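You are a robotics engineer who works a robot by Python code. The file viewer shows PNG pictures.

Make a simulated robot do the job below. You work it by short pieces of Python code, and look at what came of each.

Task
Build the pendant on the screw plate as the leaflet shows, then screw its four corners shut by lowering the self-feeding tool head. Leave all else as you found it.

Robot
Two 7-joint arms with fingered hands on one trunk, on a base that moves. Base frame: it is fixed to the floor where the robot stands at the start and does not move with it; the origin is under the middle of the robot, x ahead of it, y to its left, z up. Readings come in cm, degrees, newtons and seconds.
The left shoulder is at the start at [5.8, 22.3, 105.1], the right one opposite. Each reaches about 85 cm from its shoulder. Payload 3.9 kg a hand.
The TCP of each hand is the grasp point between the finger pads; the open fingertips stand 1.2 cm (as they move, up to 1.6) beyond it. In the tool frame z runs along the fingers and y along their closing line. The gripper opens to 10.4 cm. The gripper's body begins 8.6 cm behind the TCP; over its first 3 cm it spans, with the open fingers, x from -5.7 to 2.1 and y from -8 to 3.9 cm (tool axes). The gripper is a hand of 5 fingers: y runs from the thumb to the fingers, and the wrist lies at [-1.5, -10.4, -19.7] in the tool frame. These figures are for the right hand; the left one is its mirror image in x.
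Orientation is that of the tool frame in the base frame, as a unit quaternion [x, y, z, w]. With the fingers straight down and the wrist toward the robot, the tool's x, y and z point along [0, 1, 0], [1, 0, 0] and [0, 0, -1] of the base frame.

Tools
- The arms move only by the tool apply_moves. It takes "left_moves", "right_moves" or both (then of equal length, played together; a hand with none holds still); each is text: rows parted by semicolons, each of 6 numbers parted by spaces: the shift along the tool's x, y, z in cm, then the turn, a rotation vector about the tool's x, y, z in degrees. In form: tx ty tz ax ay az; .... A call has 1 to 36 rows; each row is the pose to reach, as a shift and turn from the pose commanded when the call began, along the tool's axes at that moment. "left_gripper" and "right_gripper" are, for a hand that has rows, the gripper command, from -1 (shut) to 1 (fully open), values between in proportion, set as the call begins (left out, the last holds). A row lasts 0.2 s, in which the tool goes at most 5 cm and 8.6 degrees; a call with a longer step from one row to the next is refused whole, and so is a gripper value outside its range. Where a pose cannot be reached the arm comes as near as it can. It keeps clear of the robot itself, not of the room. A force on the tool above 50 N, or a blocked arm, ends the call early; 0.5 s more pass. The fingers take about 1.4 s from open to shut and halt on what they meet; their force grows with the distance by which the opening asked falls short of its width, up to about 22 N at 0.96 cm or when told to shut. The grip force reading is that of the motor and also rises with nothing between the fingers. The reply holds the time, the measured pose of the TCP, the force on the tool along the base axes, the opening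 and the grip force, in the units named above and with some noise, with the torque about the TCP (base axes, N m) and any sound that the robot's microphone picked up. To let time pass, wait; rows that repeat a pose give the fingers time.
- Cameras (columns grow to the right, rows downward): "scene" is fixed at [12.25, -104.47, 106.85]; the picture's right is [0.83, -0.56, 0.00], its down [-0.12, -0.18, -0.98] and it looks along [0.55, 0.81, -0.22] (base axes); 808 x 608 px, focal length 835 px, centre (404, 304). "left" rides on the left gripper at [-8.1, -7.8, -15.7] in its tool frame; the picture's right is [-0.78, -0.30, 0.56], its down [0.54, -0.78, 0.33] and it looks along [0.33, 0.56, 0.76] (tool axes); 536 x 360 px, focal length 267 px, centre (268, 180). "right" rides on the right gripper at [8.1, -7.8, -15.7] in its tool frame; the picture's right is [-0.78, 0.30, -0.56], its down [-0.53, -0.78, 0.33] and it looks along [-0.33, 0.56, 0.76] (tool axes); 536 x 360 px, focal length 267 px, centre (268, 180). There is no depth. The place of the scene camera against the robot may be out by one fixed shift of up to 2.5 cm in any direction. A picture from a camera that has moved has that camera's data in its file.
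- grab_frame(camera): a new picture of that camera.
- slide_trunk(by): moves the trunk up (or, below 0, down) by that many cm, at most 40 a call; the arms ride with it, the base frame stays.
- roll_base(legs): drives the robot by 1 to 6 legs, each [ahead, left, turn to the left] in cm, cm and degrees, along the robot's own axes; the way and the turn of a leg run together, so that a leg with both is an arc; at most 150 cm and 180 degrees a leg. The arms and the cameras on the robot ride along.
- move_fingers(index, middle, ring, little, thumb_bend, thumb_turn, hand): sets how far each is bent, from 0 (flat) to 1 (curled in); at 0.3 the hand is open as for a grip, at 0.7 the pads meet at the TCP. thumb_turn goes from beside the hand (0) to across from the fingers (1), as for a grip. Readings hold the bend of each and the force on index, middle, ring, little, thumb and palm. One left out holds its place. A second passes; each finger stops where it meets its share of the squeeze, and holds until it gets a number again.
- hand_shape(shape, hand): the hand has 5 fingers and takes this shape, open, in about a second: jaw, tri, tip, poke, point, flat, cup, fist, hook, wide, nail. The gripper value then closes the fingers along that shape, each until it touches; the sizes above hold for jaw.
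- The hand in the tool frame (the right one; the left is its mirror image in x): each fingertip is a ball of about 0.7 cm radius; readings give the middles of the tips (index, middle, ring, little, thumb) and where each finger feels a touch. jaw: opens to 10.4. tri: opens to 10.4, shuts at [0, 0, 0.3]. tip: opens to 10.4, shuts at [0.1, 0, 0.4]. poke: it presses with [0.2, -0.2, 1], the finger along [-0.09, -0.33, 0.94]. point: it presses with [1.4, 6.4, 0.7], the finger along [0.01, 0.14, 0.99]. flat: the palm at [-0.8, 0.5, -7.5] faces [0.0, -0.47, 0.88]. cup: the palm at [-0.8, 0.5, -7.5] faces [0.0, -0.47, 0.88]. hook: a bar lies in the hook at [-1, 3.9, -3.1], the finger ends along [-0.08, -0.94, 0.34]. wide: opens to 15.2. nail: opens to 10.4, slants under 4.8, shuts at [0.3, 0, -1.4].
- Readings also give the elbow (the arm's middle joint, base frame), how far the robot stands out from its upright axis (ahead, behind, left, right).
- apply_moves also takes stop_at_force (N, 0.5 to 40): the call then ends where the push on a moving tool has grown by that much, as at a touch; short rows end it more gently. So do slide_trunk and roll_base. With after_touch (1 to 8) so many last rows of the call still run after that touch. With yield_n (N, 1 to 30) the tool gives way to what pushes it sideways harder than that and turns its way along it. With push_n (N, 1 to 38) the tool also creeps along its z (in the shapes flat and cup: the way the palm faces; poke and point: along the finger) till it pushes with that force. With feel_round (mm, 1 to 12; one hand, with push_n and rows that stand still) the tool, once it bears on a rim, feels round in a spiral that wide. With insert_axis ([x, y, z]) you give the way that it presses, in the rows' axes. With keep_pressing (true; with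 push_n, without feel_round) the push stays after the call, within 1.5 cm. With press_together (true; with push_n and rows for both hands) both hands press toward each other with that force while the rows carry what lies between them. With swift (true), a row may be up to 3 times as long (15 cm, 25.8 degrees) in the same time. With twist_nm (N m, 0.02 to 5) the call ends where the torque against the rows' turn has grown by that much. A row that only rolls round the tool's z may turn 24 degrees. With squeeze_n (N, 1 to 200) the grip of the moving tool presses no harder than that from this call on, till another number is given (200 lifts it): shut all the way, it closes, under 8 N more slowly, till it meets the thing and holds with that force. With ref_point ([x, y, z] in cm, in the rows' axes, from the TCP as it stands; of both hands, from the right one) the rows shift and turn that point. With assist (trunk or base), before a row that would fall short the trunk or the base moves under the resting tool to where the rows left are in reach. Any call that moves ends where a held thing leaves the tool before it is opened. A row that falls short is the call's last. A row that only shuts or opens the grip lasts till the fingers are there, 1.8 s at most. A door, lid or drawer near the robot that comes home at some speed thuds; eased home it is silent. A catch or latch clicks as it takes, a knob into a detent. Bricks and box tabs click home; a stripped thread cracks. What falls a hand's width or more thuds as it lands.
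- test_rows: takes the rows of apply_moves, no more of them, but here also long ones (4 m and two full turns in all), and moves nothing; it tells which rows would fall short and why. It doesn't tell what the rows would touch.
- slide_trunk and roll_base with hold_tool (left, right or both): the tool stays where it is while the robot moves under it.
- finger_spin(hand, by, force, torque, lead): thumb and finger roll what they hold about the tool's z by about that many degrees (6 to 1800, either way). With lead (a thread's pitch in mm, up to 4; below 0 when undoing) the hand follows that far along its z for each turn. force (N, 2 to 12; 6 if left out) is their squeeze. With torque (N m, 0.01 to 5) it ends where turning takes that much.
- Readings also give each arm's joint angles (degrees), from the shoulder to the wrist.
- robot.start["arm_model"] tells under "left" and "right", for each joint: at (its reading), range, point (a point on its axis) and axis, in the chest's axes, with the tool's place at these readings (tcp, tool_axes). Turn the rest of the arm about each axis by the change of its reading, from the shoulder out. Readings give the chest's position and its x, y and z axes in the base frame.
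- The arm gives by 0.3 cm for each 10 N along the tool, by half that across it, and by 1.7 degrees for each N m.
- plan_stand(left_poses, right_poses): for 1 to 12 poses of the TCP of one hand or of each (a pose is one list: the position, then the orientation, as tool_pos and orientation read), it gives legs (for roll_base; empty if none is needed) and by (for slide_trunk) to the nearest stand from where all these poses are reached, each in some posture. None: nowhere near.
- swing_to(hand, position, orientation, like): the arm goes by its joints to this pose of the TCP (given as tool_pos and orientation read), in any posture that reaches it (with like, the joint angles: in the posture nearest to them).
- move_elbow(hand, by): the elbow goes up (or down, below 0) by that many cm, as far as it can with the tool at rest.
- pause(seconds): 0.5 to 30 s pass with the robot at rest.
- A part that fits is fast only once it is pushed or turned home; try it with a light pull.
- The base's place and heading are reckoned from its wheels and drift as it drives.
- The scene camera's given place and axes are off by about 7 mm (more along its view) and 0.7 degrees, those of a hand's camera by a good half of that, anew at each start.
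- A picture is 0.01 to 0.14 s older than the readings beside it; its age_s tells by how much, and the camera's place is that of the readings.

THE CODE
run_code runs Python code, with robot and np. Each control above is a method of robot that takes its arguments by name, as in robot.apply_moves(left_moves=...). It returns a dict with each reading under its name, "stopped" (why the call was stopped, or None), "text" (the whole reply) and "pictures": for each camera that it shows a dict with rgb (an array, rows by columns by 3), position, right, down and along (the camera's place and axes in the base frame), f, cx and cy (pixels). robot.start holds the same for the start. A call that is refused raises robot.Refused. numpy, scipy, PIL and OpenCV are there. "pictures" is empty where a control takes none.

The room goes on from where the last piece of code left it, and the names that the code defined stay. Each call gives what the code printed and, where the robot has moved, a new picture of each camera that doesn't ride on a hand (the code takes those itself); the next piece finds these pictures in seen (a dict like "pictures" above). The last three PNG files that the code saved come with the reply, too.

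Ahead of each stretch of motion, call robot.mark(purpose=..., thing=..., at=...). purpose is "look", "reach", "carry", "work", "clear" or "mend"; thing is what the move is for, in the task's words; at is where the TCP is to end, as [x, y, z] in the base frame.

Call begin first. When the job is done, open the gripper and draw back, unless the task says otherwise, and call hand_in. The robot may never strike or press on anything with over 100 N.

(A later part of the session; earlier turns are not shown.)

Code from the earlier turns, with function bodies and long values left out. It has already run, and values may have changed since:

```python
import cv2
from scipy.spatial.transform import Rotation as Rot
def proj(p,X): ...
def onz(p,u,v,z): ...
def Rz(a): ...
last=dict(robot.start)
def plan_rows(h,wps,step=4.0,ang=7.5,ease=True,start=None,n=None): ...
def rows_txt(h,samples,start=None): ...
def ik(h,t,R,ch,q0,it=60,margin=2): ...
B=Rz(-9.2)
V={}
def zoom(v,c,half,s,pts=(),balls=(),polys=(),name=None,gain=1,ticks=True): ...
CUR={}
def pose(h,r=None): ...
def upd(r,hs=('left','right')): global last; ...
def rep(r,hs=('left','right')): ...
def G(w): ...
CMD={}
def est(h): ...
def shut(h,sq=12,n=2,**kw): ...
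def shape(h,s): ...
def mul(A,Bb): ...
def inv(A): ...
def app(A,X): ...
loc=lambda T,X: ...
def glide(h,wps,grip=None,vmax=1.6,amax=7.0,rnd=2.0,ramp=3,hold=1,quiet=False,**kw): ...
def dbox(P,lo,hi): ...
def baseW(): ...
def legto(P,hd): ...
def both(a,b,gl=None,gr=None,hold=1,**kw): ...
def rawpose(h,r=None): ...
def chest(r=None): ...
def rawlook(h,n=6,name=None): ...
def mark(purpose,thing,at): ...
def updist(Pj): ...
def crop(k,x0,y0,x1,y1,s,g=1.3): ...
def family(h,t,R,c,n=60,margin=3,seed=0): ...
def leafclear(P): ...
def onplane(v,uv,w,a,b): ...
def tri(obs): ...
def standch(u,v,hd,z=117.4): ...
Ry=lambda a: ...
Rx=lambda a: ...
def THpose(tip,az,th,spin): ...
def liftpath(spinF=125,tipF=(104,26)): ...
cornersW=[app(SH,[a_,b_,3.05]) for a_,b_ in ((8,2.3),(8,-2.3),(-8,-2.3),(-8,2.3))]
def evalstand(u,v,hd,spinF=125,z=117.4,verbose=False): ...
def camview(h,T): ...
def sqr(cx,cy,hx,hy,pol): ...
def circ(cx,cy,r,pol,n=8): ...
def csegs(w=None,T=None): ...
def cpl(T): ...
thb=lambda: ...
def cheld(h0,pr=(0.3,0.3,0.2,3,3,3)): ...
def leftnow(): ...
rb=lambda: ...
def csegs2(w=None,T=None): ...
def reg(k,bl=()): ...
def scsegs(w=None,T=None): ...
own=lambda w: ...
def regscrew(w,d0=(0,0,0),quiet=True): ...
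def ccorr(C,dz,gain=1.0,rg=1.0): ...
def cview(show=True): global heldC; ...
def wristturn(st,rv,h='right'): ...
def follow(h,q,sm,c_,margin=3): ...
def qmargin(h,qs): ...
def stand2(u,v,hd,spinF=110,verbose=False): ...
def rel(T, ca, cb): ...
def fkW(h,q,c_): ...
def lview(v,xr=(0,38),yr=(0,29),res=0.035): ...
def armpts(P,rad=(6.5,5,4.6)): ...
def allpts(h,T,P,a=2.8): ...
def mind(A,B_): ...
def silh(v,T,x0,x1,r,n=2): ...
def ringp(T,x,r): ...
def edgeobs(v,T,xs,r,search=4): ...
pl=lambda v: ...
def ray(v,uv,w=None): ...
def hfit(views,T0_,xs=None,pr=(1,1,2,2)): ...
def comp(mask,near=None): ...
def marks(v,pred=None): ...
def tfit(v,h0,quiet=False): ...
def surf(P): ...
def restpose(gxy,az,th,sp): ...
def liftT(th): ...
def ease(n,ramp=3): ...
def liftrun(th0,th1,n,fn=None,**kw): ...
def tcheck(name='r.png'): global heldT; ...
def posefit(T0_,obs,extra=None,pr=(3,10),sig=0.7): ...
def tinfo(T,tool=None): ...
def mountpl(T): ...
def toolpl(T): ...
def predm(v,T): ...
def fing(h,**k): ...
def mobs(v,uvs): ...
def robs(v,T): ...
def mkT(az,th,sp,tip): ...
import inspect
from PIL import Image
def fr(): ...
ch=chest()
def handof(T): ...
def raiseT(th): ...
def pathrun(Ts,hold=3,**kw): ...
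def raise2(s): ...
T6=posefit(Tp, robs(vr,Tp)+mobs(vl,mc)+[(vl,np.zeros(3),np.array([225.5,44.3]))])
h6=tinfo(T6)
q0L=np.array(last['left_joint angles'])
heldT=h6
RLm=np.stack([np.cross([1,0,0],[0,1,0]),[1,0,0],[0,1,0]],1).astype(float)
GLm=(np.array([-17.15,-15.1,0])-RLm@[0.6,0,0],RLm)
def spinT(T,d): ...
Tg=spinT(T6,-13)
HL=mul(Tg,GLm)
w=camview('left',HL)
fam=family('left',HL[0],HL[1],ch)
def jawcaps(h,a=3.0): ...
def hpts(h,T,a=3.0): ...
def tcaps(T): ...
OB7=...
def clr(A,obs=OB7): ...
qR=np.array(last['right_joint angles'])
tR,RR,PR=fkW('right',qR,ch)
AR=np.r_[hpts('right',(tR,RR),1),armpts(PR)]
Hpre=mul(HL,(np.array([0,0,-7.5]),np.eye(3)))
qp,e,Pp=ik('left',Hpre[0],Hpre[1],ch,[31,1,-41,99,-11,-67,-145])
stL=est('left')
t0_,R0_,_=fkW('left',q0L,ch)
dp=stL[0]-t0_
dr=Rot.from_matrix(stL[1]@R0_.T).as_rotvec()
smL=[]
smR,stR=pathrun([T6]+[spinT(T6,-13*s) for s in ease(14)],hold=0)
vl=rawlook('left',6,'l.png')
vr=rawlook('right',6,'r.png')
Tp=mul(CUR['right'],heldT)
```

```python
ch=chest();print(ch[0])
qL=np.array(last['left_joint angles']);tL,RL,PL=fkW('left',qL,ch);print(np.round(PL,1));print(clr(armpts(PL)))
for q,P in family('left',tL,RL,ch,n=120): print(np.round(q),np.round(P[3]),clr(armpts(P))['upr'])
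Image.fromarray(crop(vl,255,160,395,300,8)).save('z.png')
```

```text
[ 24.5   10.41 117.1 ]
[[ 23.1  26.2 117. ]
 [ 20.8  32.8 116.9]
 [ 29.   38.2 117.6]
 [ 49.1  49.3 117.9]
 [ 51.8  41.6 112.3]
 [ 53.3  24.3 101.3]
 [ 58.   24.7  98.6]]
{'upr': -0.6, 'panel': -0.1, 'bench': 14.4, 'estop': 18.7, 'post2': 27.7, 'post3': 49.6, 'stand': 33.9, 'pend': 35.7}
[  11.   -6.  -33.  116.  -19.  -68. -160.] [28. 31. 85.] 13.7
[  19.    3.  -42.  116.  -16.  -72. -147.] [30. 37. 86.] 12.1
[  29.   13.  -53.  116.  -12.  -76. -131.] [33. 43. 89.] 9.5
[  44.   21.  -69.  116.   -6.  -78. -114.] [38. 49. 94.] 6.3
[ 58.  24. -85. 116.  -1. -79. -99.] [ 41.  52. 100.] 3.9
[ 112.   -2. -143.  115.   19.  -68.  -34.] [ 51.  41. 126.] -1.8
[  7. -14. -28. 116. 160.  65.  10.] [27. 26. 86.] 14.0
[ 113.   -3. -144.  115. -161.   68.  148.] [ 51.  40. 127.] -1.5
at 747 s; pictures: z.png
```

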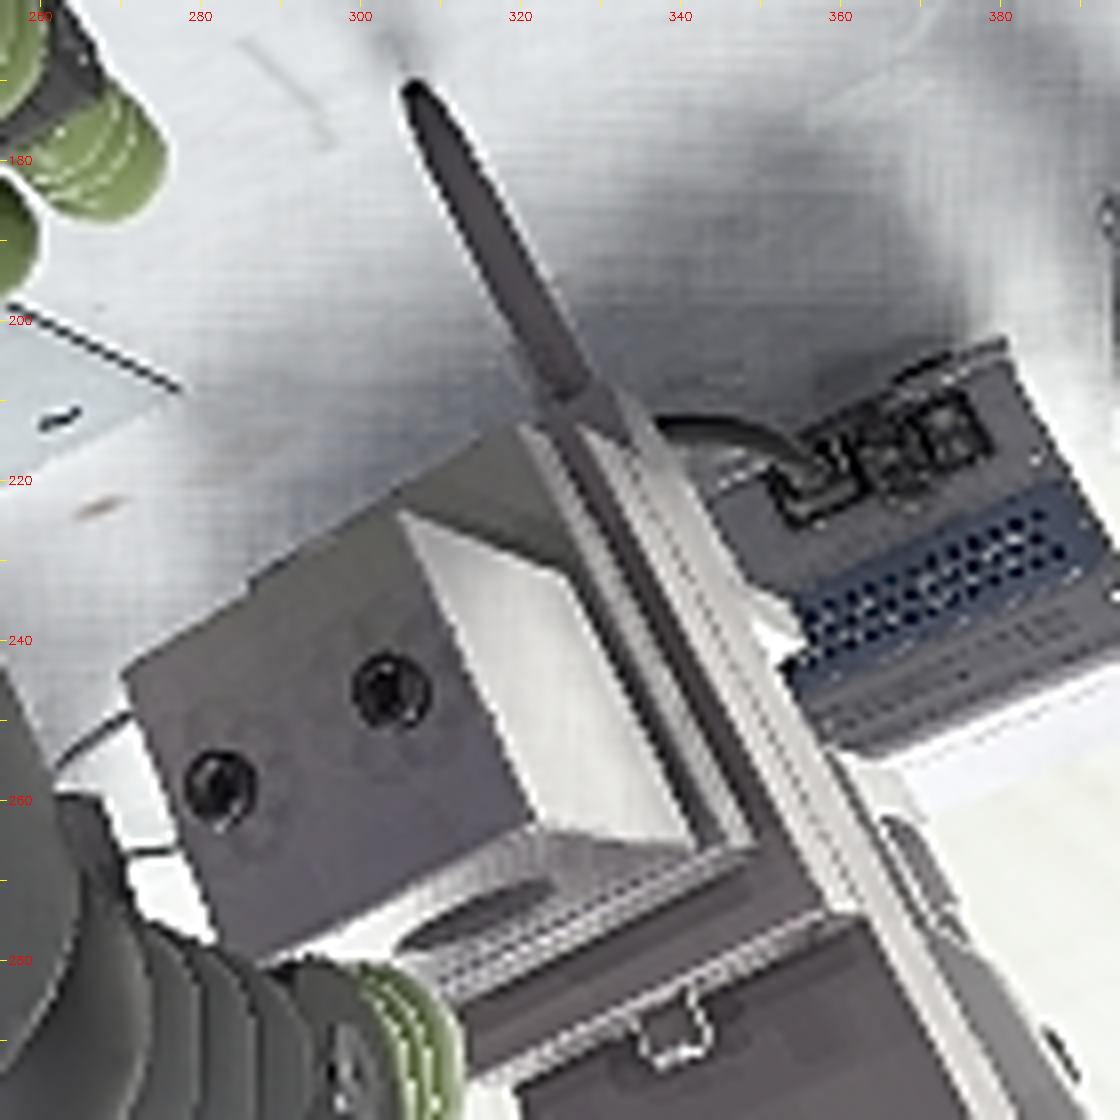

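```python
mc=[None,(341.5,266),None,(322.5,263),(270,244.5),(305,224)]
T7=posefit(Tp, robs(vr,Tp)+mobs(vl,mc)+[(vl,np.array([-0.4,0,0]),np.array([306.3,170.3])),(vl,np.array([-15.3,-12.7,-1.85]),np.array([325.5,231.5]))])
h7=tinfo(T7)
print('tip on bench would be',onz(vl,306.3,170.3,80.0))
r=upd(robot.move_elbow(hand='left',by=-28),('left',));rep(r)
vl=rawlook('left',6)
Image.fromarray(zoom(vl,(320,230),70,7,polys=toolpl(T7))).save('z.png')
```

```text
res [ 0.9 -0.8 -3.3 -0.8  1.6  0.4  1.8  1.8 -0.5  0.8 -0.2 -2.8 -2.  -2.5  0.3  0.8 -0.4  0. ]
az,th,spin [-22.7  83.3  60.6] tip [96.96 28.56 79.5 ] corner z [92.82 93.03] [77.83 29.   92.82] grip x -48.45 axis in tool [-0.07 -0.99 -5.38] rot [-4.7  0.7  2.1]
tip on bench would be [96.46 28.64 80.  ]
left t=749.0 [73.92 27.79 93.45] ypr [-11.47 -81.73 161.54] F [0.1  0.62 0.5 ] T [ 0.   -0.01 -0.01] w 7.52 g 0.2 ff [0.0, 0.1, 0.0, 0.1, 0.1, 0.0] q [33.7, 16.1, -58.6, 115.4, -10.5, -76.5, -125.4] elb [34.09 45.59 90.41]
right t=749.0 [ 92.53  35.96 127.4 ] ypr [ 2.25  4.3  86.17] F [  1.04  -0.14 -31.1 ] T [ 2.33 -1.45  0.11] w 1.51 g 37.8 ff [5.9, 6.9, 9.3, 22.7, 30.3, 0.0] q [74.5, 7.6, -29.6, 68.3, 47.4, -40.1, 79.2] elb [ 65.46  -2.02 108.93]
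  >> right_touch [[0.24, -1.48, -3.31], [-0.95, -2.03, -3.06], [-2.0, -2.07, -3.11], [-5.28, 1.27, -4.97], [0.37, -2.41, -6.69]]
at 749 s; pictures: scene, z.png
```

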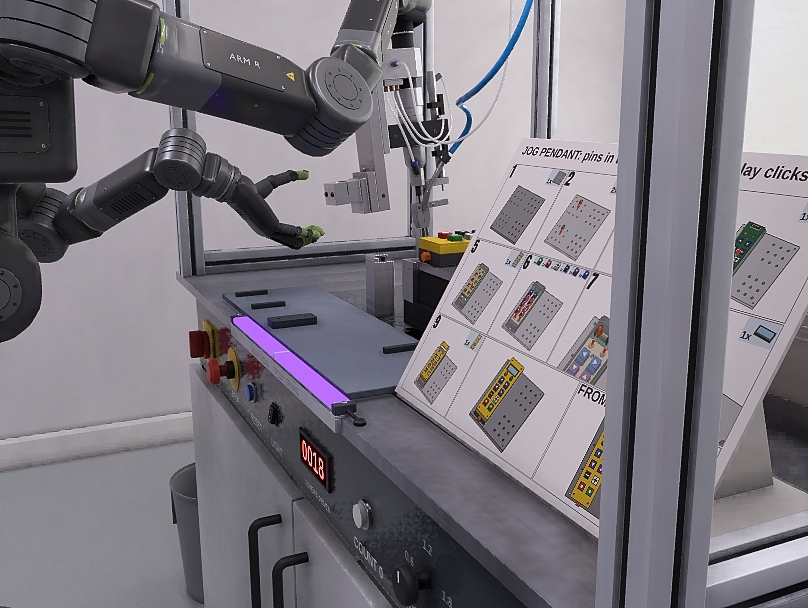

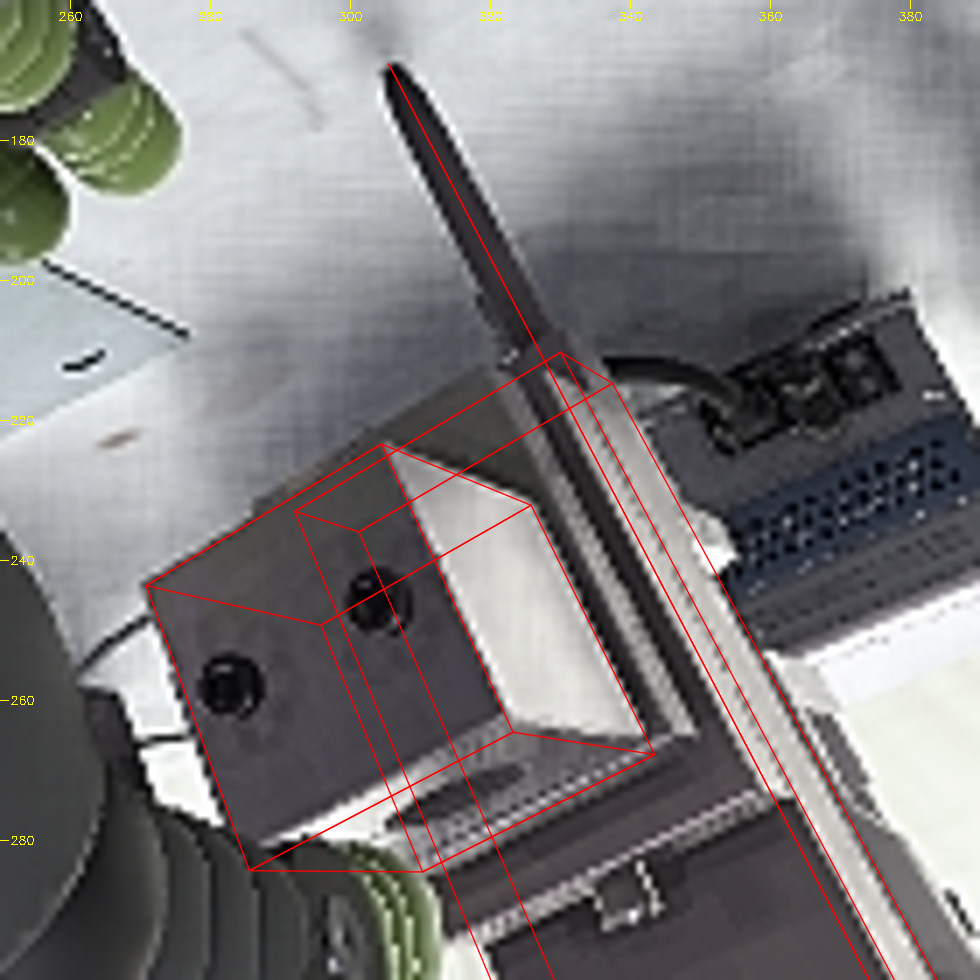

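```python
heldT=h7
GLm=(np.array([-17.07,-14.8,0])-RLm@[1.05,0,0],RLm)
HL=mul(T7,GLm);print(HL[0],'cam',app(HL,[-8.1,-7.8,-15.7]))
mark('reach','tool head',HL[0])
r=glide('left',[HL],grip=G(6.0),vmax=1.3,hold=2)
vl=rawlook('left',6,'l.png');print(last['left_fingertips']);print(loc(CUR['left'],app(T7,[[-17.07,-14.8,0],[-15.3,-17.5,1.85],[-15.3,-17.5,-1.85]])))
```

```text
[80.4  28.61 94.9 ] cam [ 63.14  35.13 100.6 ]
left t=751.8 [80.47 28.73 94.87] ypr [-20.75 -83.41 152.55] F [ 0.34 -0.86 -0.2 ] T [0.   0.   0.02] w 6.01 g 0.1 ff [0.1, 0.1, 0.1, 0.0, 0.0, 0.0] q [41.9, 11.8, -55.2, 103.6, -1.9, -73.1, -128.9] elb [38.3  44.9  92.92]
  >> left_mean force [0.19, -0.21, 0.0]
[[-0.64, 3.67, 0.37], [1.09, 3.63, 0.46], [2.7, 3.82, -0.02], [4.33, 4.06, -1.2], [-0.06, -3.75, 0.22]]
[[ 2.    3.26  1.87]
 [ 2.65 -0.24  2.29]
 [-0.38 -1.54 -0.55]]
at 752 s; pictures: scene, l.png
```

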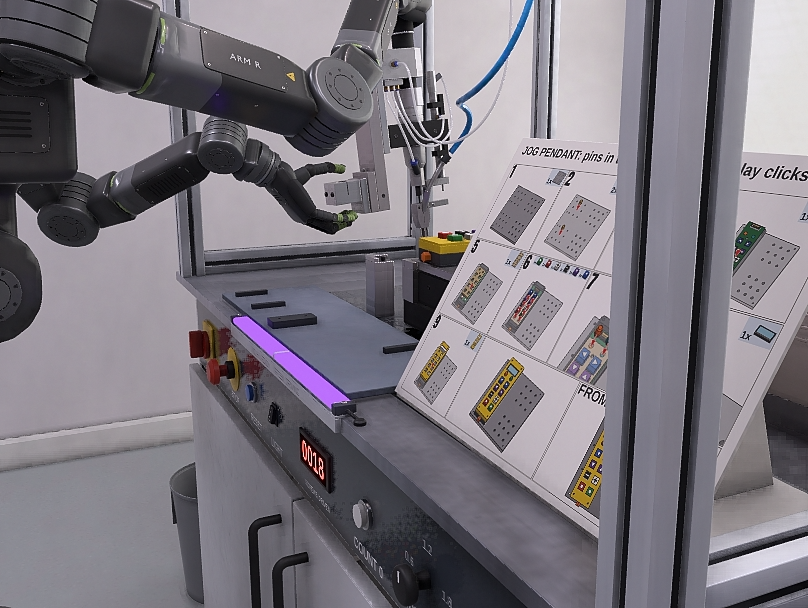

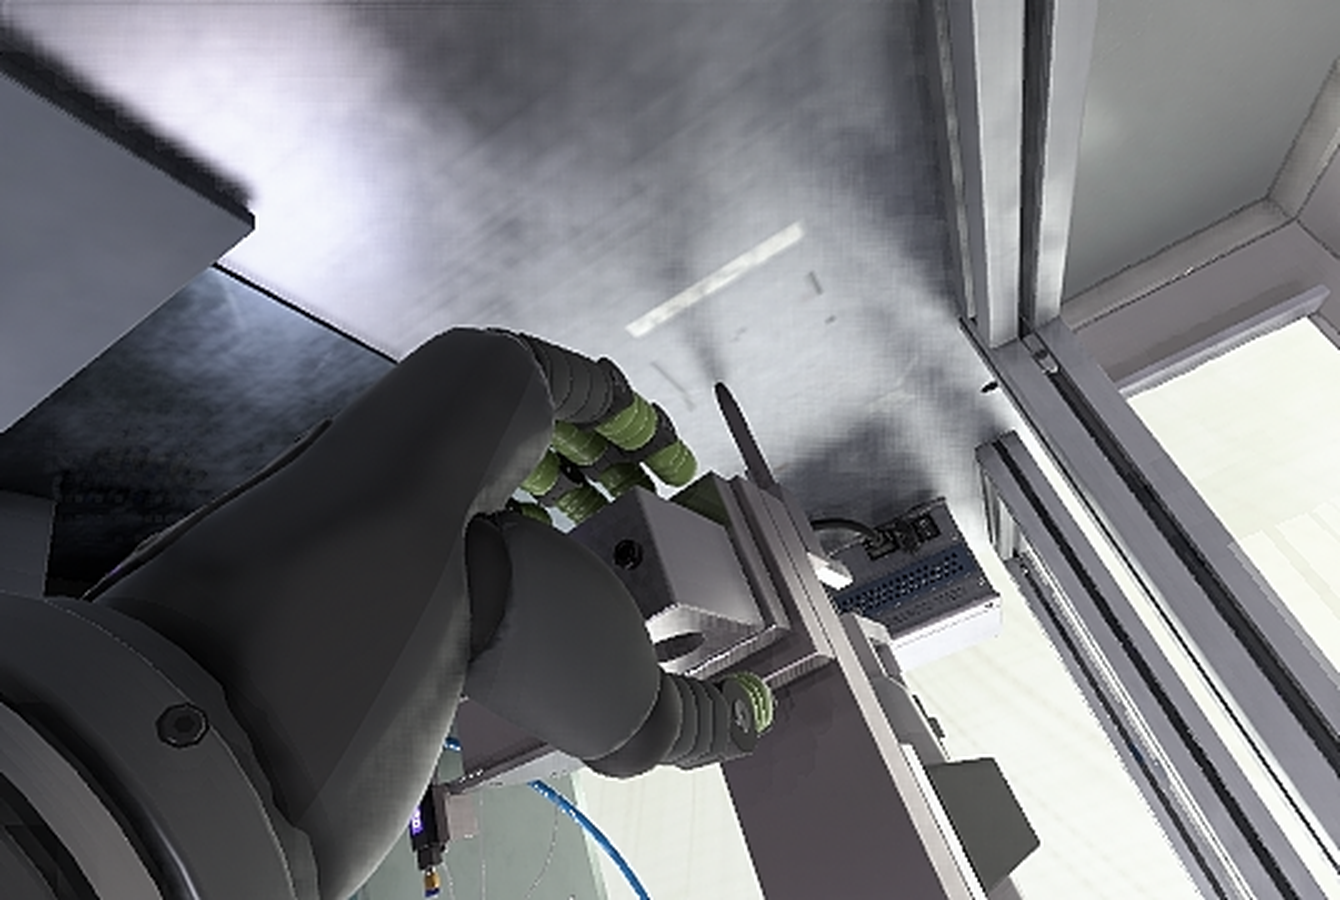

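```python
def fl():
    print('L bend',last['left_bend'],'ff',last['left_finger forces'],'w',last['left_grip_width'],'\n touch',last.get('left_touch'),'\n tips',last['left_fingertips'])
print([np.round(loc(CUR['left'],app(T7,x)),2) for x in ([-17.07,-14.8,0],[-15.3,-17.5,1.85],[-15.3,-17.5,-1.85])])
r=shut('left',200,4);fl();rep(r,('right',))
```

```text
[array([ 1.17,  0.15, -0.02]), array([ 3.02,  1.92, -2.72]), array([-0.68,  1.93, -2.72])]
left t=754.5 [80.35 28.61 95.  ] ypr [-19.16 -83.44 154.08] F [-1.43  0.07  0.1 ] T [0.16 0.01 0.04] w 2.85 g 22.4 ff [10.6, 6.5, 3.5, 0.0, 19.8, 0.0] q [41.9, 11.9, -55.3, 103.8, -2.0, -73.3, -128.9] elb [38.3  44.9  92.92]
  >> left_mean force [-0.2, -0.13, 0.02]
  >> left_touch [[-0.49, 1.68, 0.39], [1.17, 1.72, 0.31], [2.81, 1.71, 0.05], None, [0.0, -1.88, 0.35]]
[[-0.48, 2.18, 0.41], [1.24, 2.18, 0.37], [2.78, 2.27, -0.01], [4.32, 1.82, -1.17], [0.01, -2.37, 0.24]]
L bend [0.59, 0.59, 0.59, 0.64, 0.58, 1.0] ff [10.6, 6.5, 3.5, 0.0, 19.8, 0.0] w 2.85 
 touch [[-0.49, 1.68, 0.39], [1.17, 1.72, 0.31], [2.81, 1.71, 0.05], None, [0.0, -1.88, 0.35]] 
 tips [[-0.48, 2.18, 0.41], [1.24, 2.18, 0.37], [2.78, 2.27, -0.01], [4.32, 1.82, -1.17], [0.01, -2.37, 0.24]]
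right t=754.5 [ 92.55  35.94 127.41] ypr [ 2.25  4.08 86.16] F [  1.8    1.41 -30.4 ] T [ 2.25 -1.38  0.07] w 1.51 g 35.8 ff [5.7, 6.9, 9.1, 21.7, 28.9, 0.1] q [74.6, 7.6, -29.6, 68.4, 47.3, -40.3, 79.3] elb [ 65.46  -2.02 108.93]
  >> right_mean force [1.44, 0.93, -30.68]
  >> right_touch [[0.25, -1.51, -3.28], [-0.97, -1.99, -3.11], [-2.14, -2.09, -3.05], [-5.31, 1.29, -4.94], [0.31, -2.42, -6.73]]
at 755 s; pictures: scene
```

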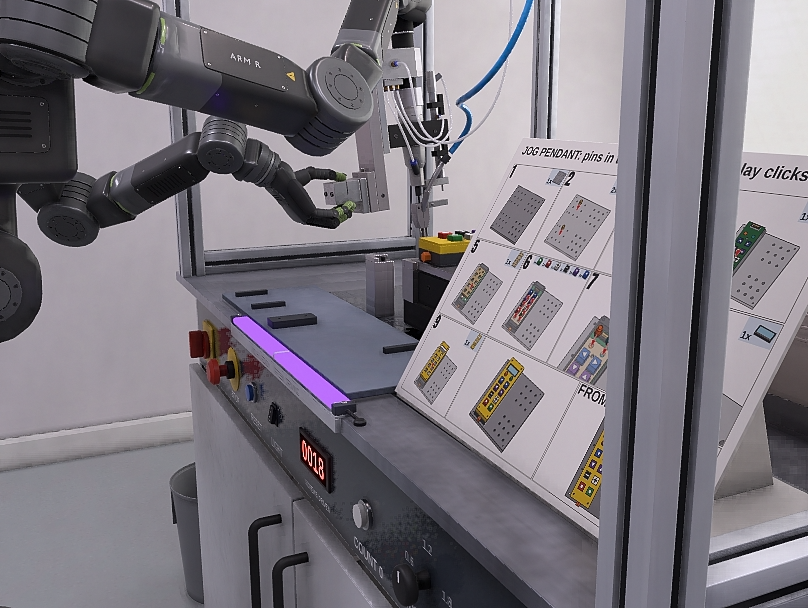

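```python
def ft():
    o={}
    for h in ('left','right'):
        Fm=B.T@np.array(last[h+'_mean force']);Tm=B.T@np.array(last[h+'_ft_torque']);t,R=rawpose(h);o[h]=(Fm,Tm,t)
        print(h[0].upper(),np.round(t,2),'F',np.round(Fm,1),'T',np.round(Tm,2),'ff',last[h+'_finger forces'],'q',np.round(last[h+'_joint angles']).astype(int),'elb',np.round(B.T@last[h+'_elbow']))
    print('  sum F',np.round(o['left'][0]+o['right'][0],1),'t',last['time'],'L tips y',[p[1] for p in last['left_fingertips']],'L touch',last.get('left_touch'))
    return o
def duo(dL,dR,hold=3,**kw):
    """dL,dR: lists of poses (W) relative to the measured poses now"""
    a0,b0=pose('left'),pose('right');n=max(len(dL),len(dR));a=list(dL) or [a0];b=list(dR) or [b0]
    a+=[a[-1]]*(n+hold-len(a));b+=[b[-1]]*(n+hold-len(b));assert len(a)<=36
    r=upd(robot.apply_moves(left_moves=rows_txt('left',a,a0),right_moves=rows_txt('right',b,b0),**kw));CMD.clear()
    if r.get('stopped'): print('STOPPED',r['stopped'])
    for k in r:
        if k=='heard' or 'stopped in' in k or 'carried' in k or 'reach' in k or 'short' in k: print('>>',k,r[k])
    return r
a0=pose('left')
mark('carry','tool head',a0[0]+[0,0,1])
r=duo([(a0[0]+[0,0,1.0*s],a0[1]) for s in ease(4)],[],hold=4);ft();
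vl=rawlook('left',6,'l.png'); vr=rawlook('right',6);print(marks(vr,predm(vr,T7)))
```

```text
L [80.19 28.53 95.39] F [-3.9 -1.1 -8.1] T [ 0.08  0.11 -0.07] ff [13.0, 9.0, 4.3, 0.1, 18.6, 0.1] q [  42   12  -55  105   -1  -75 -129] elb [39. 45. 93.]
R [ 92.49  35.98 127.4 ] F [  4.1   1.5 -26.9] T [ 1.97 -1.2   0.19] ff [5.6, 7.1, 8.6, 19.7, 25.4, 0.1] q [ 75   8 -30  68  48 -41  79] elb [ 65.  -2. 109.]
  sum F [  0.2   0.3 -35. ] t 756.9 L tips y [2.27, 2.3, 2.28, 1.82, -2.25] L touch [[-0.59, 1.9, 0.46], [1.07, 1.86, 0.44], [2.74, 1.81, -0.03], None, [-0.01, -1.68, 0.28]]
{'red': array([309.67, 149.43]), 'lf': array([164.  , 143.17]), 'lr': array([73.1, 85.5])}
at 757 s; pictures: scene, l.png
```

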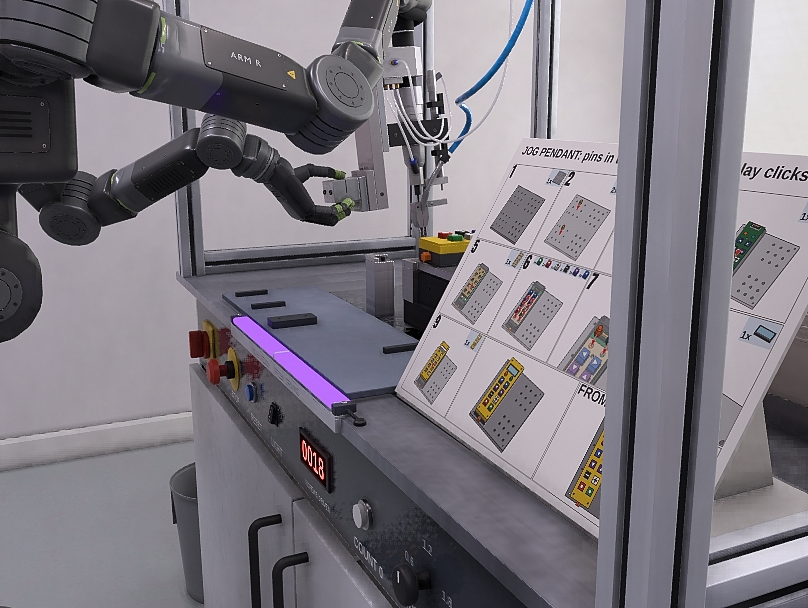

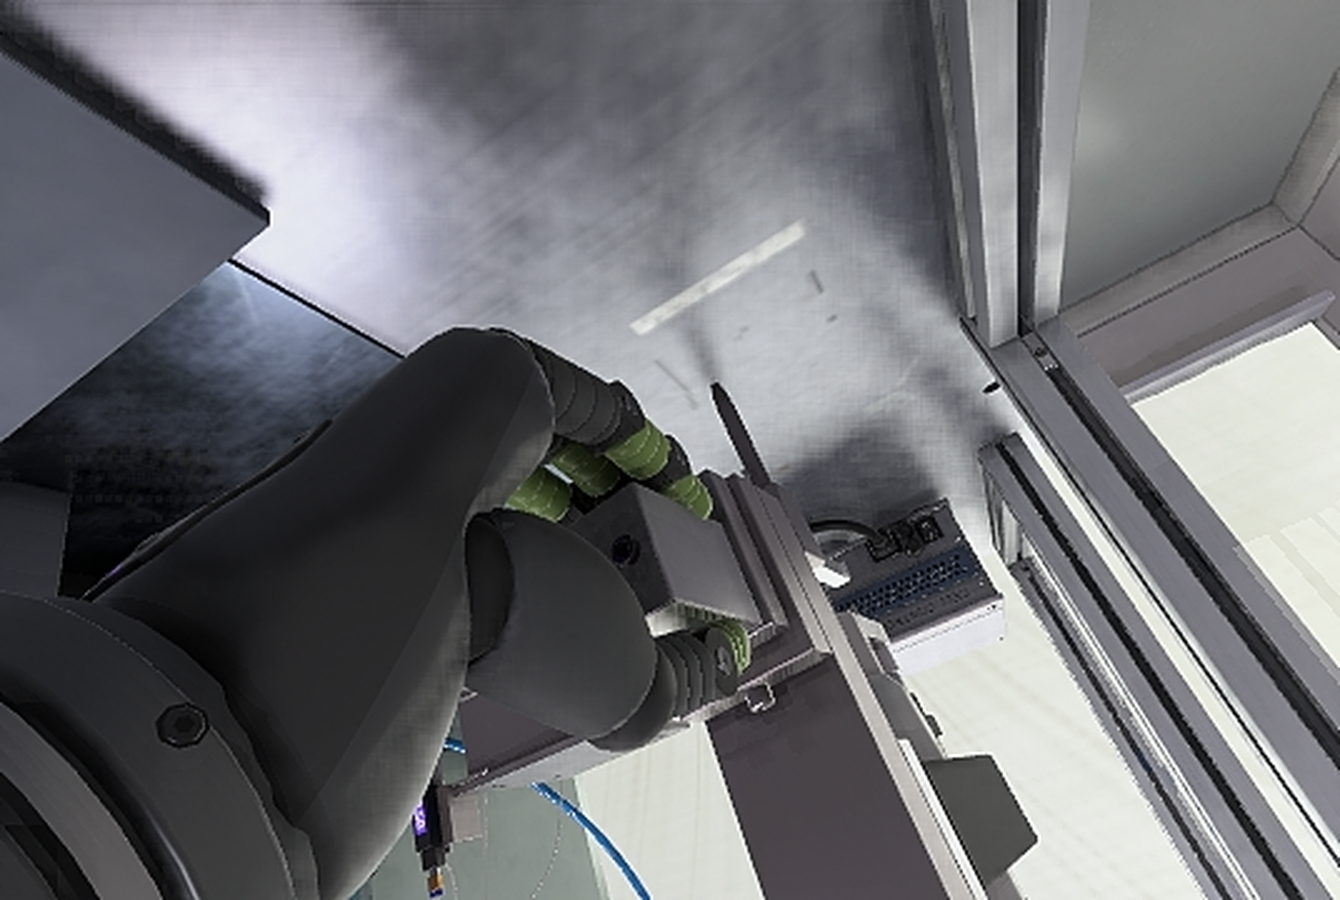

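```python
Image.fromarray(crop(vl,240,135,340,275,8)).save('z.png')
ch=chest()
Tn=T7
hL=mul(inv(CUR['left']),Tn);hR=mul(inv(CUR['right']),Tn)
qL=np.array(last['left_joint angles']);qR=np.array(last['right_joint angles'])
def vert(psi,tip): return mkT(0,90,-psi,tip)
def evalpath(Ts,c_,qL,qR,show=True):
    out=[]
    for T in Ts:
        HLs,HRs=mul(T,inv(hL)),mul(T,inv(hR))
        qL,eL,PL=ik('left',HLs[0],HLs[1],c_,qL,margin=4);qR,eR,PR=ik('right',HRs[0],HRs[1],c_,qR,margin=4)
        AL=np.r_[hpts('left',HLs,1.8),armpts(PL)];AR_=np.r_[hpts('right',HRs,1),armpts(PR)]
        out.append(dict(qL=qL,qR=qR,e=max(eL,eR),LR=mind(AL,AR_),RT=mind(armpts(PR)[:18],tcaps(T)),cl=min(clr(AL).items(),key=lambda x:x[1]),cr=min(clr(AR_).items(),key=lambda x:x[1]),leaf=min(leafclear(PR)),eL=PL[3],eR=PR[3],tip=T[0]))
    return out
def show(o): print(np.round(o['tip']),'e',round(o['e'],2),'LR',o['LR'],'RT',o['RT'],o['cl'],o['cr'],'leaf',o['leaf'],'qL',np.round(o['qL']).astype(int),'qR',np.round(o['qR']).astype(int),np.round(o['eL']),np.round(o['eR']))
for psi in (-105,-120,-135):
    print('psi',psi)
    W_=[vert(-88,[96,27,97])]+[vert(psi,np.array(cornersW[i])+[0,0,1]) for i in (0,1,2,3)]
    Ts=[];prev=Tn;idx=[]
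    for w in W_:
        Ts+=plan_rows('left',[w],2,3,start=prev);prev=w;idx.append(len(Ts)-1)
    o=evalpath(Ts,ch,qL,qR)
    print(' min LR',min(x['LR'] for x in o),'max e',round(max(x['e'] for x in o),2))
    for i in idx: show(o[i])
```

```text
psi -105
 min LR 0.4 max e 10.24
[96. 27. 97.] e 0.01 LR 13.4 RT 10.4 ('upr', -1.1) ('panel', 10.5) leaf 39.2 qL [  67    3  -44  104   21 -101 -142] qR [106   2 -24  32  56 -47  73] [ 49.  43. 104.] [ 65.   1. 126.]
[94. -7. 93.] e 0.31 LR 8.9 RT 8.5 ('upr', 5.7) ('pend', 19.9) leaf 17.0 qL [ 102  -19  -90   80   49  -69 -106] qR [ 83  42 -12  77  60 -66  84] [ 53.  31. 122.] [ 66. -22. 115.]
[ 94. -12.  93.] e 10.24 LR 6.2 RT 8.2 ('upr', 5.6) ('pend', 21.2) leaf 16.7 qL [ 117  -19 -104   76   66  -59  -91] qR [ 83  46  -9  74  64 -67  78] [ 53.  31. 120.] [ 65. -24. 115.]
[ 78. -12.  93.] e 8.15 LR 0.4 RT 8.0 ('upr', 5.7) ('stand', 21.9) leaf 17.2 qL [120 -19 -94 104  63 -79 -71] qR [ 69  59   3 109  70 -79 102] [ 53.  31. 121.] [ 60. -30. 112.]
[78. -7. 93.] e 0.31 LR 3.4 RT 8.3 ('upr', 6.5) ('stand', 21.1) leaf 16.3 qL [113 -19 -90 109  53 -84 -79] qR [ 73  55  -4 112  64 -79 108] [ 52.  30. 127.] [ 62. -28. 113.]
psi -120
 min LR 8.3 max e 0.02
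[96. 27. 97.] e 0.01 LR 13.4 RT 10.4 ('upr', -1.1) ('panel', 10.5) leaf 39.2 qL [  67    3  -44  104   21 -101 -142] qR [106   2 -24  32  56 -47  73] [ 49.  43. 104.] [ 65.   1. 126.]
[94. -7. 93.] e 0.0 LR 16.2 RT 9.3 ('upr', 6.0) ('pend', 19.8) leaf 16.9 qL [  67  -18  -55   84   28  -80 -154] qR [ 82  43 -17  85  40 -67 101] [ 51.  31. 105.] [ 66. -22. 115.]
[ 94. -12.  93.] e 0.01 LR 14.6 RT 9.1 ('upr', 5.7) ('stand', 21.1) leaf 16.4 qL [  79  -19  -68   77   37  -71 -141] qR [ 81  47 -14  83  46 -66  96] [ 53.  31. 111.] [ 65. -24. 114.]
[ 78. -12.  93.] e 0.0 LR 8.3 RT 8.3 ('upr', 4.9) ('stand', 22.6) leaf 17.6 qL [  75  -17  -73  110   31  -94 -121] qR [ 72  59  -3 116  53 -84 114] [ 53.  32. 108.] [ 60. -30. 113.]
[78. -7. 93.] e 0.0 LR 11.8 RT 8.5 ('upr', 1.1) ('stand', 21.8) leaf 16.6 qL [  74   -9  -71  117   34  -95 -122] qR [ 78  54 -11 118  47 -87 119] [ 52.  36. 108.] [ 63. -28. 114.]
psi -135
 min LR 13.4 max e 0.01
[96. 27. 97.] e 0.01 LR 13.4 RT 10.4 ('upr', -1.1) ('panel', 10.5) leaf 39.2 qL [  67    3  -44  104   21 -101 -142] qR [106   2 -24  32  56 -47  73] [ 49.  43. 104.] [ 65.   1. 126.]
[94. -7. 93.] e 0.0 LR 19.3 RT 9.5 ('upr', -1.7) ('pend', 19.6) leaf 17.4 qL [  79   -5  -64   78   59  -61 -168] qR [ 84  41 -23  89  22 -73 114] [ 52.  39. 110.] [ 66. -21. 115.]
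[ 94. -12.  93.] e 0.0 LR 18.6 RT 9.5 ('upr', 1.4) ('pend', 20.8) leaf 16.6 qL [  81  -11  -66   73   57  -60 -166] qR [ 82  46 -19  88  27 -71 110] [ 53.  35. 111.] [ 65. -24. 115.]
[ 78. -12.  93.] e 0.0 LR 15.8 RT 8.0 ('upr', -1.5) ('stand', 22.5) leaf 17.1 qL [  76   -4  -69  111   46  -77 -139] qR [ 78  56 -11 119  35 -95 121] [ 52.  39. 109.] [ 62. -29. 114.]
[78. -7. 93.] e 0.0 LR 17.3 RT 7.9 ('upr', -1.5) ('stand', 22.0) leaf 16.7 qL [  75    4  -67  116   49  -76 -142] qR [ 83  50 -18 120  30 -99 124] [ 51.  44. 108.] [ 64. -25. 115.]
at 757 s; pictures: z.png
```

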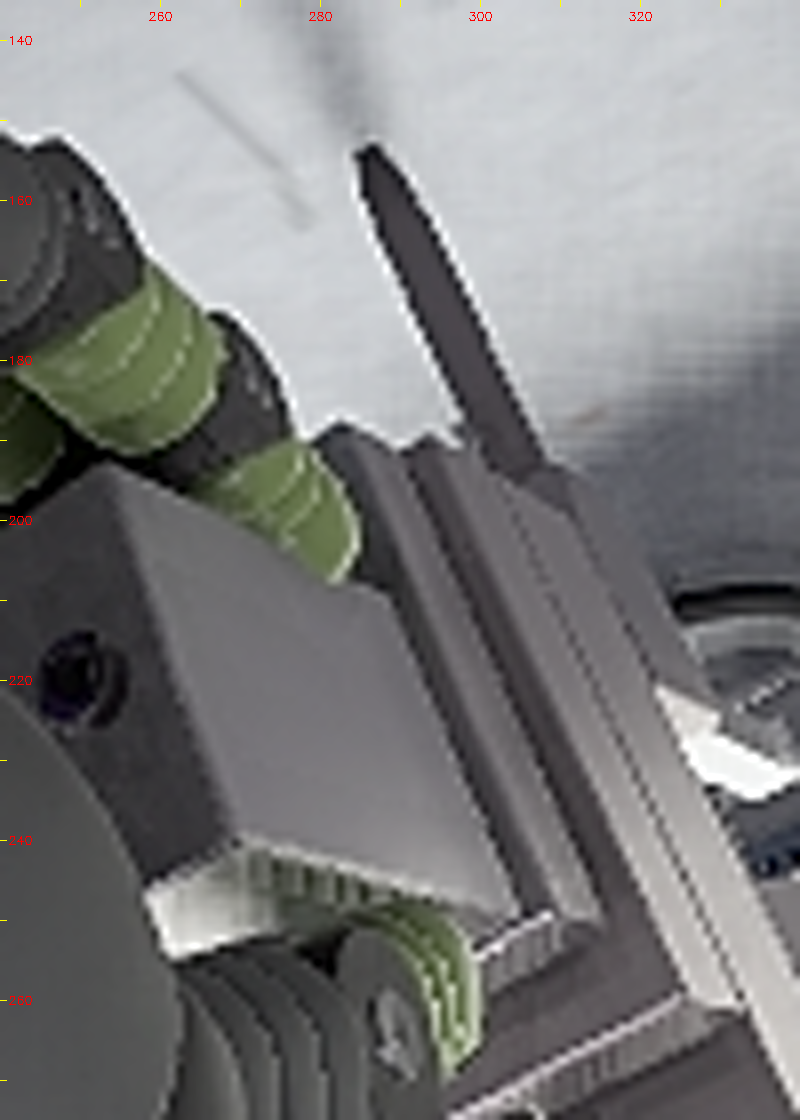

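```python
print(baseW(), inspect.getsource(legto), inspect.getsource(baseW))
c0_=standch(25.1,10.9,19.5,117.4);print(c0_[0],ch[0],np.round(Rot.from_matrix(c0_[1].T@ch[1]).as_rotvec(degrees=True),1))
def ride(T,b0,b1,dz=0):
    Q=Rz(b1[2]-b0[2]);return (np.r_[b1[:2],dz]+Q@(T[0]-np.r_[b0[:2],0]),Q@T[1])
b0=np.array([25.1,10.9,19.5])
for b1,psi in (((20,-6,4.5),-100),((20,-6,4.5),-110),((18,-2,0),-105),((18,-2,0),-115),((16,-10,8),-100),((20,-12,10),-100),((22,-4,2),-112)):
    b1=np.array(b1,float);c1=ride(ch,b0,b1,10);T1=ride(Tn,b0,b1,10)
    print('base',b1,'psi',psi,'tip rides to',np.round(T1[0],1))
    W_=[vert(psi,np.array(cornersW[i])+[0,0,1]) for i in (0,1,2,3)]
    Ts=[];prev=T1;idx=[]
    for w in W_:
        Ts+=plan_rows('left',[w],2,3,start=prev);prev=w;idx.append(len(Ts)-1)
    o=evalpath(Ts,c1,qL,qR)
    for i in (idx[0],idx[2]): show(o[i])
```

```text
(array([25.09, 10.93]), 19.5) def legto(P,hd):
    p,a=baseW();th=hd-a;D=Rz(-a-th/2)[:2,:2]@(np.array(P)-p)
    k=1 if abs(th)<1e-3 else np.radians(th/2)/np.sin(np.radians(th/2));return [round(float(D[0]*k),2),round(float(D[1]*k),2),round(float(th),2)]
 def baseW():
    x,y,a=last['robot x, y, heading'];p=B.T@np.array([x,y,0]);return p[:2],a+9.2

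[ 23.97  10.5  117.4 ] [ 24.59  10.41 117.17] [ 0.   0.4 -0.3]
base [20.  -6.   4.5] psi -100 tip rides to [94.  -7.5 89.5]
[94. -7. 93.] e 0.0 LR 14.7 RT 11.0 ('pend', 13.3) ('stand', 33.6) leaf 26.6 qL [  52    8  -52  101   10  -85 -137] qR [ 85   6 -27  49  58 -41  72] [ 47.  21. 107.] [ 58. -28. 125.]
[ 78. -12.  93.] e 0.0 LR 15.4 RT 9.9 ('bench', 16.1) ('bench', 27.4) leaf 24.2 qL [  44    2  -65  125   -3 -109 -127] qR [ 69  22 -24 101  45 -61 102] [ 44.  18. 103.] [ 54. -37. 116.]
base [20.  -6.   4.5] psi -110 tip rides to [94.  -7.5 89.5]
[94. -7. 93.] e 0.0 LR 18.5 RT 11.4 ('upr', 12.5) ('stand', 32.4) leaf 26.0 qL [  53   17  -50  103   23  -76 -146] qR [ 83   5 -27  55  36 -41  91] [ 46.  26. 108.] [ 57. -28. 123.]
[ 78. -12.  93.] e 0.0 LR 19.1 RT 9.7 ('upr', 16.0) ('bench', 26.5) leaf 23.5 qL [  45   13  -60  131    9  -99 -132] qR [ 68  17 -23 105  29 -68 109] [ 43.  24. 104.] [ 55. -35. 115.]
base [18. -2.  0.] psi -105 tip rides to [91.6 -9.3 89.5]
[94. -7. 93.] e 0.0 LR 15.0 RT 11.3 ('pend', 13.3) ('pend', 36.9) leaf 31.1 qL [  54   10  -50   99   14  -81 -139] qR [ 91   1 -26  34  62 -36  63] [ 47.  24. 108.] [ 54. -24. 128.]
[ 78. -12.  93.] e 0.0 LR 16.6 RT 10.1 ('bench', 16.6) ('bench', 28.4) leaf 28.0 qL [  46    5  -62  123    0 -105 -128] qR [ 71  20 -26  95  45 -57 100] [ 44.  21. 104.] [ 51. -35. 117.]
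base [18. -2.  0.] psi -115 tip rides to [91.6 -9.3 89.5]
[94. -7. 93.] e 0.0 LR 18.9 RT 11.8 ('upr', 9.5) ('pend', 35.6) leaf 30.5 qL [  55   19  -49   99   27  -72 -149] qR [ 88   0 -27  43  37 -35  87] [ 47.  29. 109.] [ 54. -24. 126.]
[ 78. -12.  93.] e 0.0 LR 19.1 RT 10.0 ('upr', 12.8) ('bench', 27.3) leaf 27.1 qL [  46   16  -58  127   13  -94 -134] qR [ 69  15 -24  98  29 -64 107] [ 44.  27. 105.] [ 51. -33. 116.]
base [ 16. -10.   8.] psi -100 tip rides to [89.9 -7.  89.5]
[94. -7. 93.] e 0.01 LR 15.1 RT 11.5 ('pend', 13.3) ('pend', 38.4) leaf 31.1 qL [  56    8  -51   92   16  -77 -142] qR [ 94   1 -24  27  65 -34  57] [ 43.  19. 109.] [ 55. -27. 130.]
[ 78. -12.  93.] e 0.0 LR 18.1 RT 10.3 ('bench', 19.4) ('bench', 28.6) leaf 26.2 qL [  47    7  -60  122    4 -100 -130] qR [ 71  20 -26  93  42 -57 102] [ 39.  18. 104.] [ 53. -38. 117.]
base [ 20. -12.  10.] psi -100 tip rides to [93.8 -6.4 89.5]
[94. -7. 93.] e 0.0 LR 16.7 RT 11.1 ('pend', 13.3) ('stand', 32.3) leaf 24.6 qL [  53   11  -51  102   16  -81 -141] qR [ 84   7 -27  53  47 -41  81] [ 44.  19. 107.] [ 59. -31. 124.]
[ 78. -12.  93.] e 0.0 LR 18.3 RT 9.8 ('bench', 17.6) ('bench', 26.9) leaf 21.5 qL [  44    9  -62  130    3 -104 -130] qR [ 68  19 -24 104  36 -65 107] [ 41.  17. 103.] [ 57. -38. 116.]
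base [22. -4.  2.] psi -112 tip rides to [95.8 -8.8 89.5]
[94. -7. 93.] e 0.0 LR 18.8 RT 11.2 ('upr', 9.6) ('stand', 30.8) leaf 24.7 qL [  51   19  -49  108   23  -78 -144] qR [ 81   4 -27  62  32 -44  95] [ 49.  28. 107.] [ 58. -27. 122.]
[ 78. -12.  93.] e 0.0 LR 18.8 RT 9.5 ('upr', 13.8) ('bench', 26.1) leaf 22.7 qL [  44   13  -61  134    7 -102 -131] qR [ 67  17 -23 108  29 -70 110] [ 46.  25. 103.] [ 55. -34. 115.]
at 757 s; pictures: none, as the robot has not moved
```

```python
res=[]
for k,v in V.items():
    try:
        X=np.array([[94,-7,165.],[94,10,165],[80,-10,165]]);d=(X-v['position'])@v['along'];uv=proj(v,X)
        ok=(d>0)&(uv[:,0]>0)&(uv[:,0]<536)&(uv[:,1]>0)&(uv[:,1]<360)
        if ok.any(): res.append((k,ok.tolist(),np.round(v['position']).tolist()))
    except Exception as e: pass
print(res)
print([ (k,np.round(v['along'],2).tolist()) for k,v in V.items() if v['along'][2]>-0.3][:40])
print(robot.start['pictures'].keys(),[(k,np.round(p['along'],2)) for k,p in robot.start['pictures'].items()])
```

```text
[('R3', [True, True, False], [32.0, -27.0, 112.0]), ('R314', [True, True, False], [21.0, -6.0, 88.0])]
[('R1', [0.95, -0.23, -0.2]), ('R2', [0.56, -0.81, -0.17]), ('R3', [0.96, 0.02, 0.27]), ('S0', [0.42, 0.88, -0.22]), ('S38', [0.42, 0.88, -0.22]), ('S40', [0.42, 0.88, -0.22]), ('S44', [0.42, 0.88, -0.22]), ('L60', [0.89, -0.44, -0.14]), ('S61', [0.42, 0.88, -0.22]), ('L62', [0.88, -0.43, -0.19]), ('S63', [0.42, 0.88, -0.22]), ('L64', [0.88, -0.43, -0.19]), ('S65', [0.42, 0.88, -0.22]), ('L66', [0.89, -0.43, -0.19]), ('S72', [0.42, 0.88, -0.22]), ('S85', [0.42, 0.88, -0.22]), ('S93', [0.42, 0.88, -0.22]), ('S98', [0.42, 0.88, -0.22]), ('S101', [0.42, 0.88, -0.22]), ('S104', [0.42, 0.88, -0.22]), ('S112', [0.42, 0.88, -0.22]), ('S117', [0.42, 0.88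, -0.22]), ('S127', [0.42, 0.88, -0.22]), ('S142', [0.42, 0.88, -0.22]), ('S150', [0.42, 0.88, -0.22]), ('S154', [0.42, 0.88, -0.22]), ('S158', [0.42, 0.88, -0.22]), ('S199', [0.42, 0.88, -0.22]), ('S265', [0.42, 0.88, -0.22]), ('R266', [0.97, 0.1, -0.2]), ('R268', [0.97, 0.1, -0.2]), ('R270', [0.97, 0.1, -0.2]), ('R271', [0.87, 0.45, -0.2]), ('R273', [0.87, 0.46, -0.14]), ('R276', [0.87, 0.47, -0.15]), ('R278', [0.87, 0.46, -0.15]), ('R280', [0.87, 0.47, -0.15]), ('R282', [0.87, 0.46, -0.15]), ('R284', [0.87, 0.47, -0.15]), ('S297', [0.42, 0.88, -0.22])]
dict_keys(['scene', 'right', 'left']) [('scene', array([ 0.55,  0.81, -0.22])), ('right', array([ 0.55, -0.33, -0.76])), ('left', array([ 0.56,  0.34, -0.76]))]
at 757 s; pictures: none, as the robot has not moved
```

```python
ims=[]
for k in ('R3','R314'):
    v=V[k];im=cv2.resize(v['rgb'],None,fx=1.7,fy=1.7,interpolation=cv2.INTER_CUBIC)
    for xy in ((96,28),(95,10),(94,-8),(78,-12)):
        a,b=proj(v,np.array([[*xy,140],[*xy,168.]]))*1.7
        cv2.line(im,tuple(np.int32(a)),tuple(np.int32(b)),(255,0,0),1)
    ims.append(im)
Image.fromarray(np.hstack(ims)).save('z.png')
```

```text
at 757 s; pictures: z.png
```

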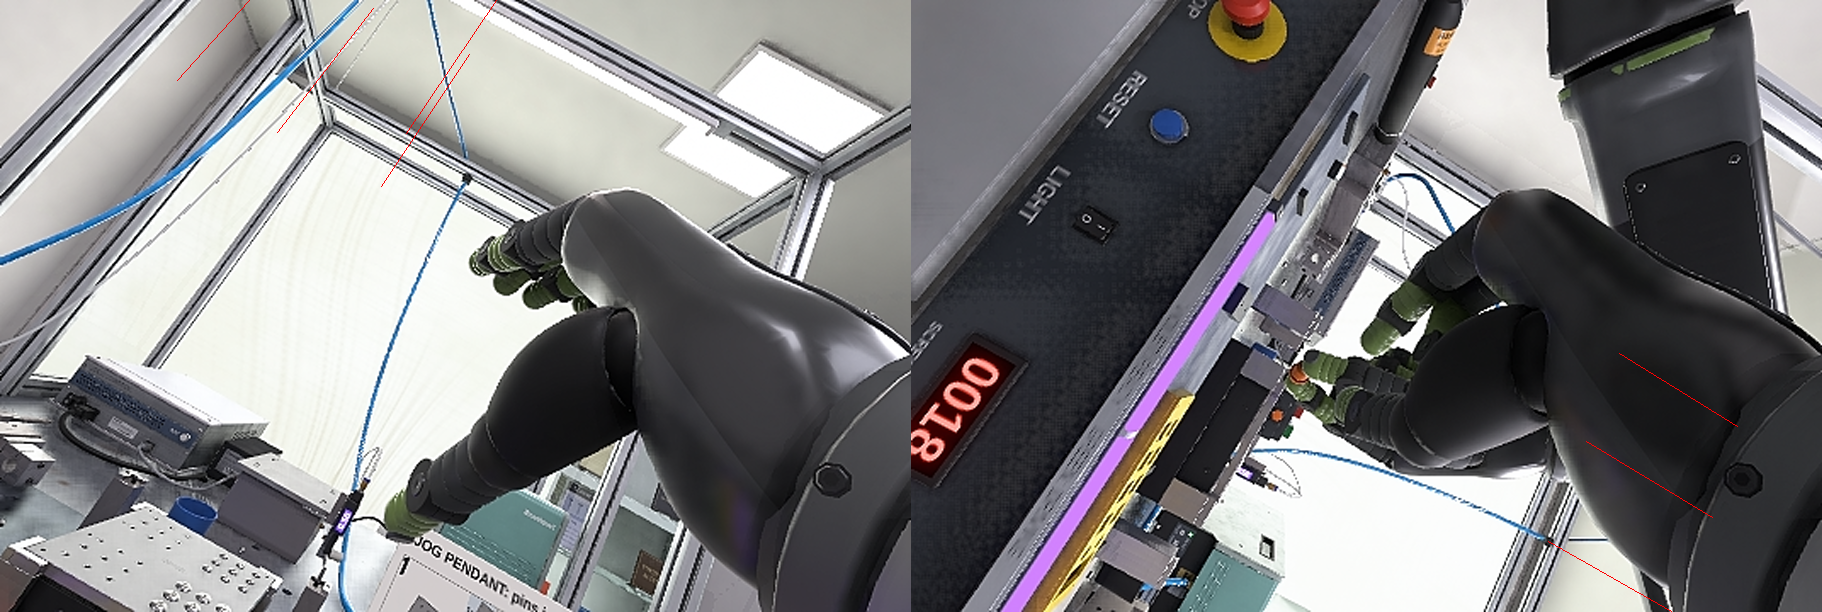

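```python
a0=pose('left')
r=duo([(a0[0]+np.array([0.25,0.03,1.2])*s,a0[1]) for s in ease(4)],[],hold=4);ft();
vl=rawlook('left',6); vr=rawlook('right',6);print(marks(vr,predm(vr,T7)))
Image.fromarray(crop(vl,240,135,340,275,8)).save('z.png')
```

```text
L [80.38 28.69 96.06] F [ -6.8  -1.7 -15.8] T [ 0.05  0.23 -0.11] ff [16.0, 10.6, 5.5, 0.0, 16.8, 0.0] q [  43   12  -55  105    0  -76 -130] elb [39. 45. 94.]
R [ 92.49  35.9  127.99] F [  6.9   2.  -19.2] T [ 1.67 -1.24  0.28] ff [4.9, 0.1, 8.7, 21.0, 25.1, 0.1] q [ 76   8 -30  68  48 -41  79] elb [ 65.  -2. 110.]
  sum F [  0.1   0.3 -35. ] t 759.2 L tips y [2.43, 2.43, 2.46, 1.82, -2.12] L touch [[-0.77, 2.01, 0.5], [1.0, 2.02, 0.38], [2.77, 2.04, 0.12], None, [-0.04, -1.55, 0.37]]
{'red': array([310.24, 148.82]), 'lf': array([163.5 , 141.83]), 'lr': array([73.25, 83.  ])}
at 759 s; pictures: scene, z.png
```

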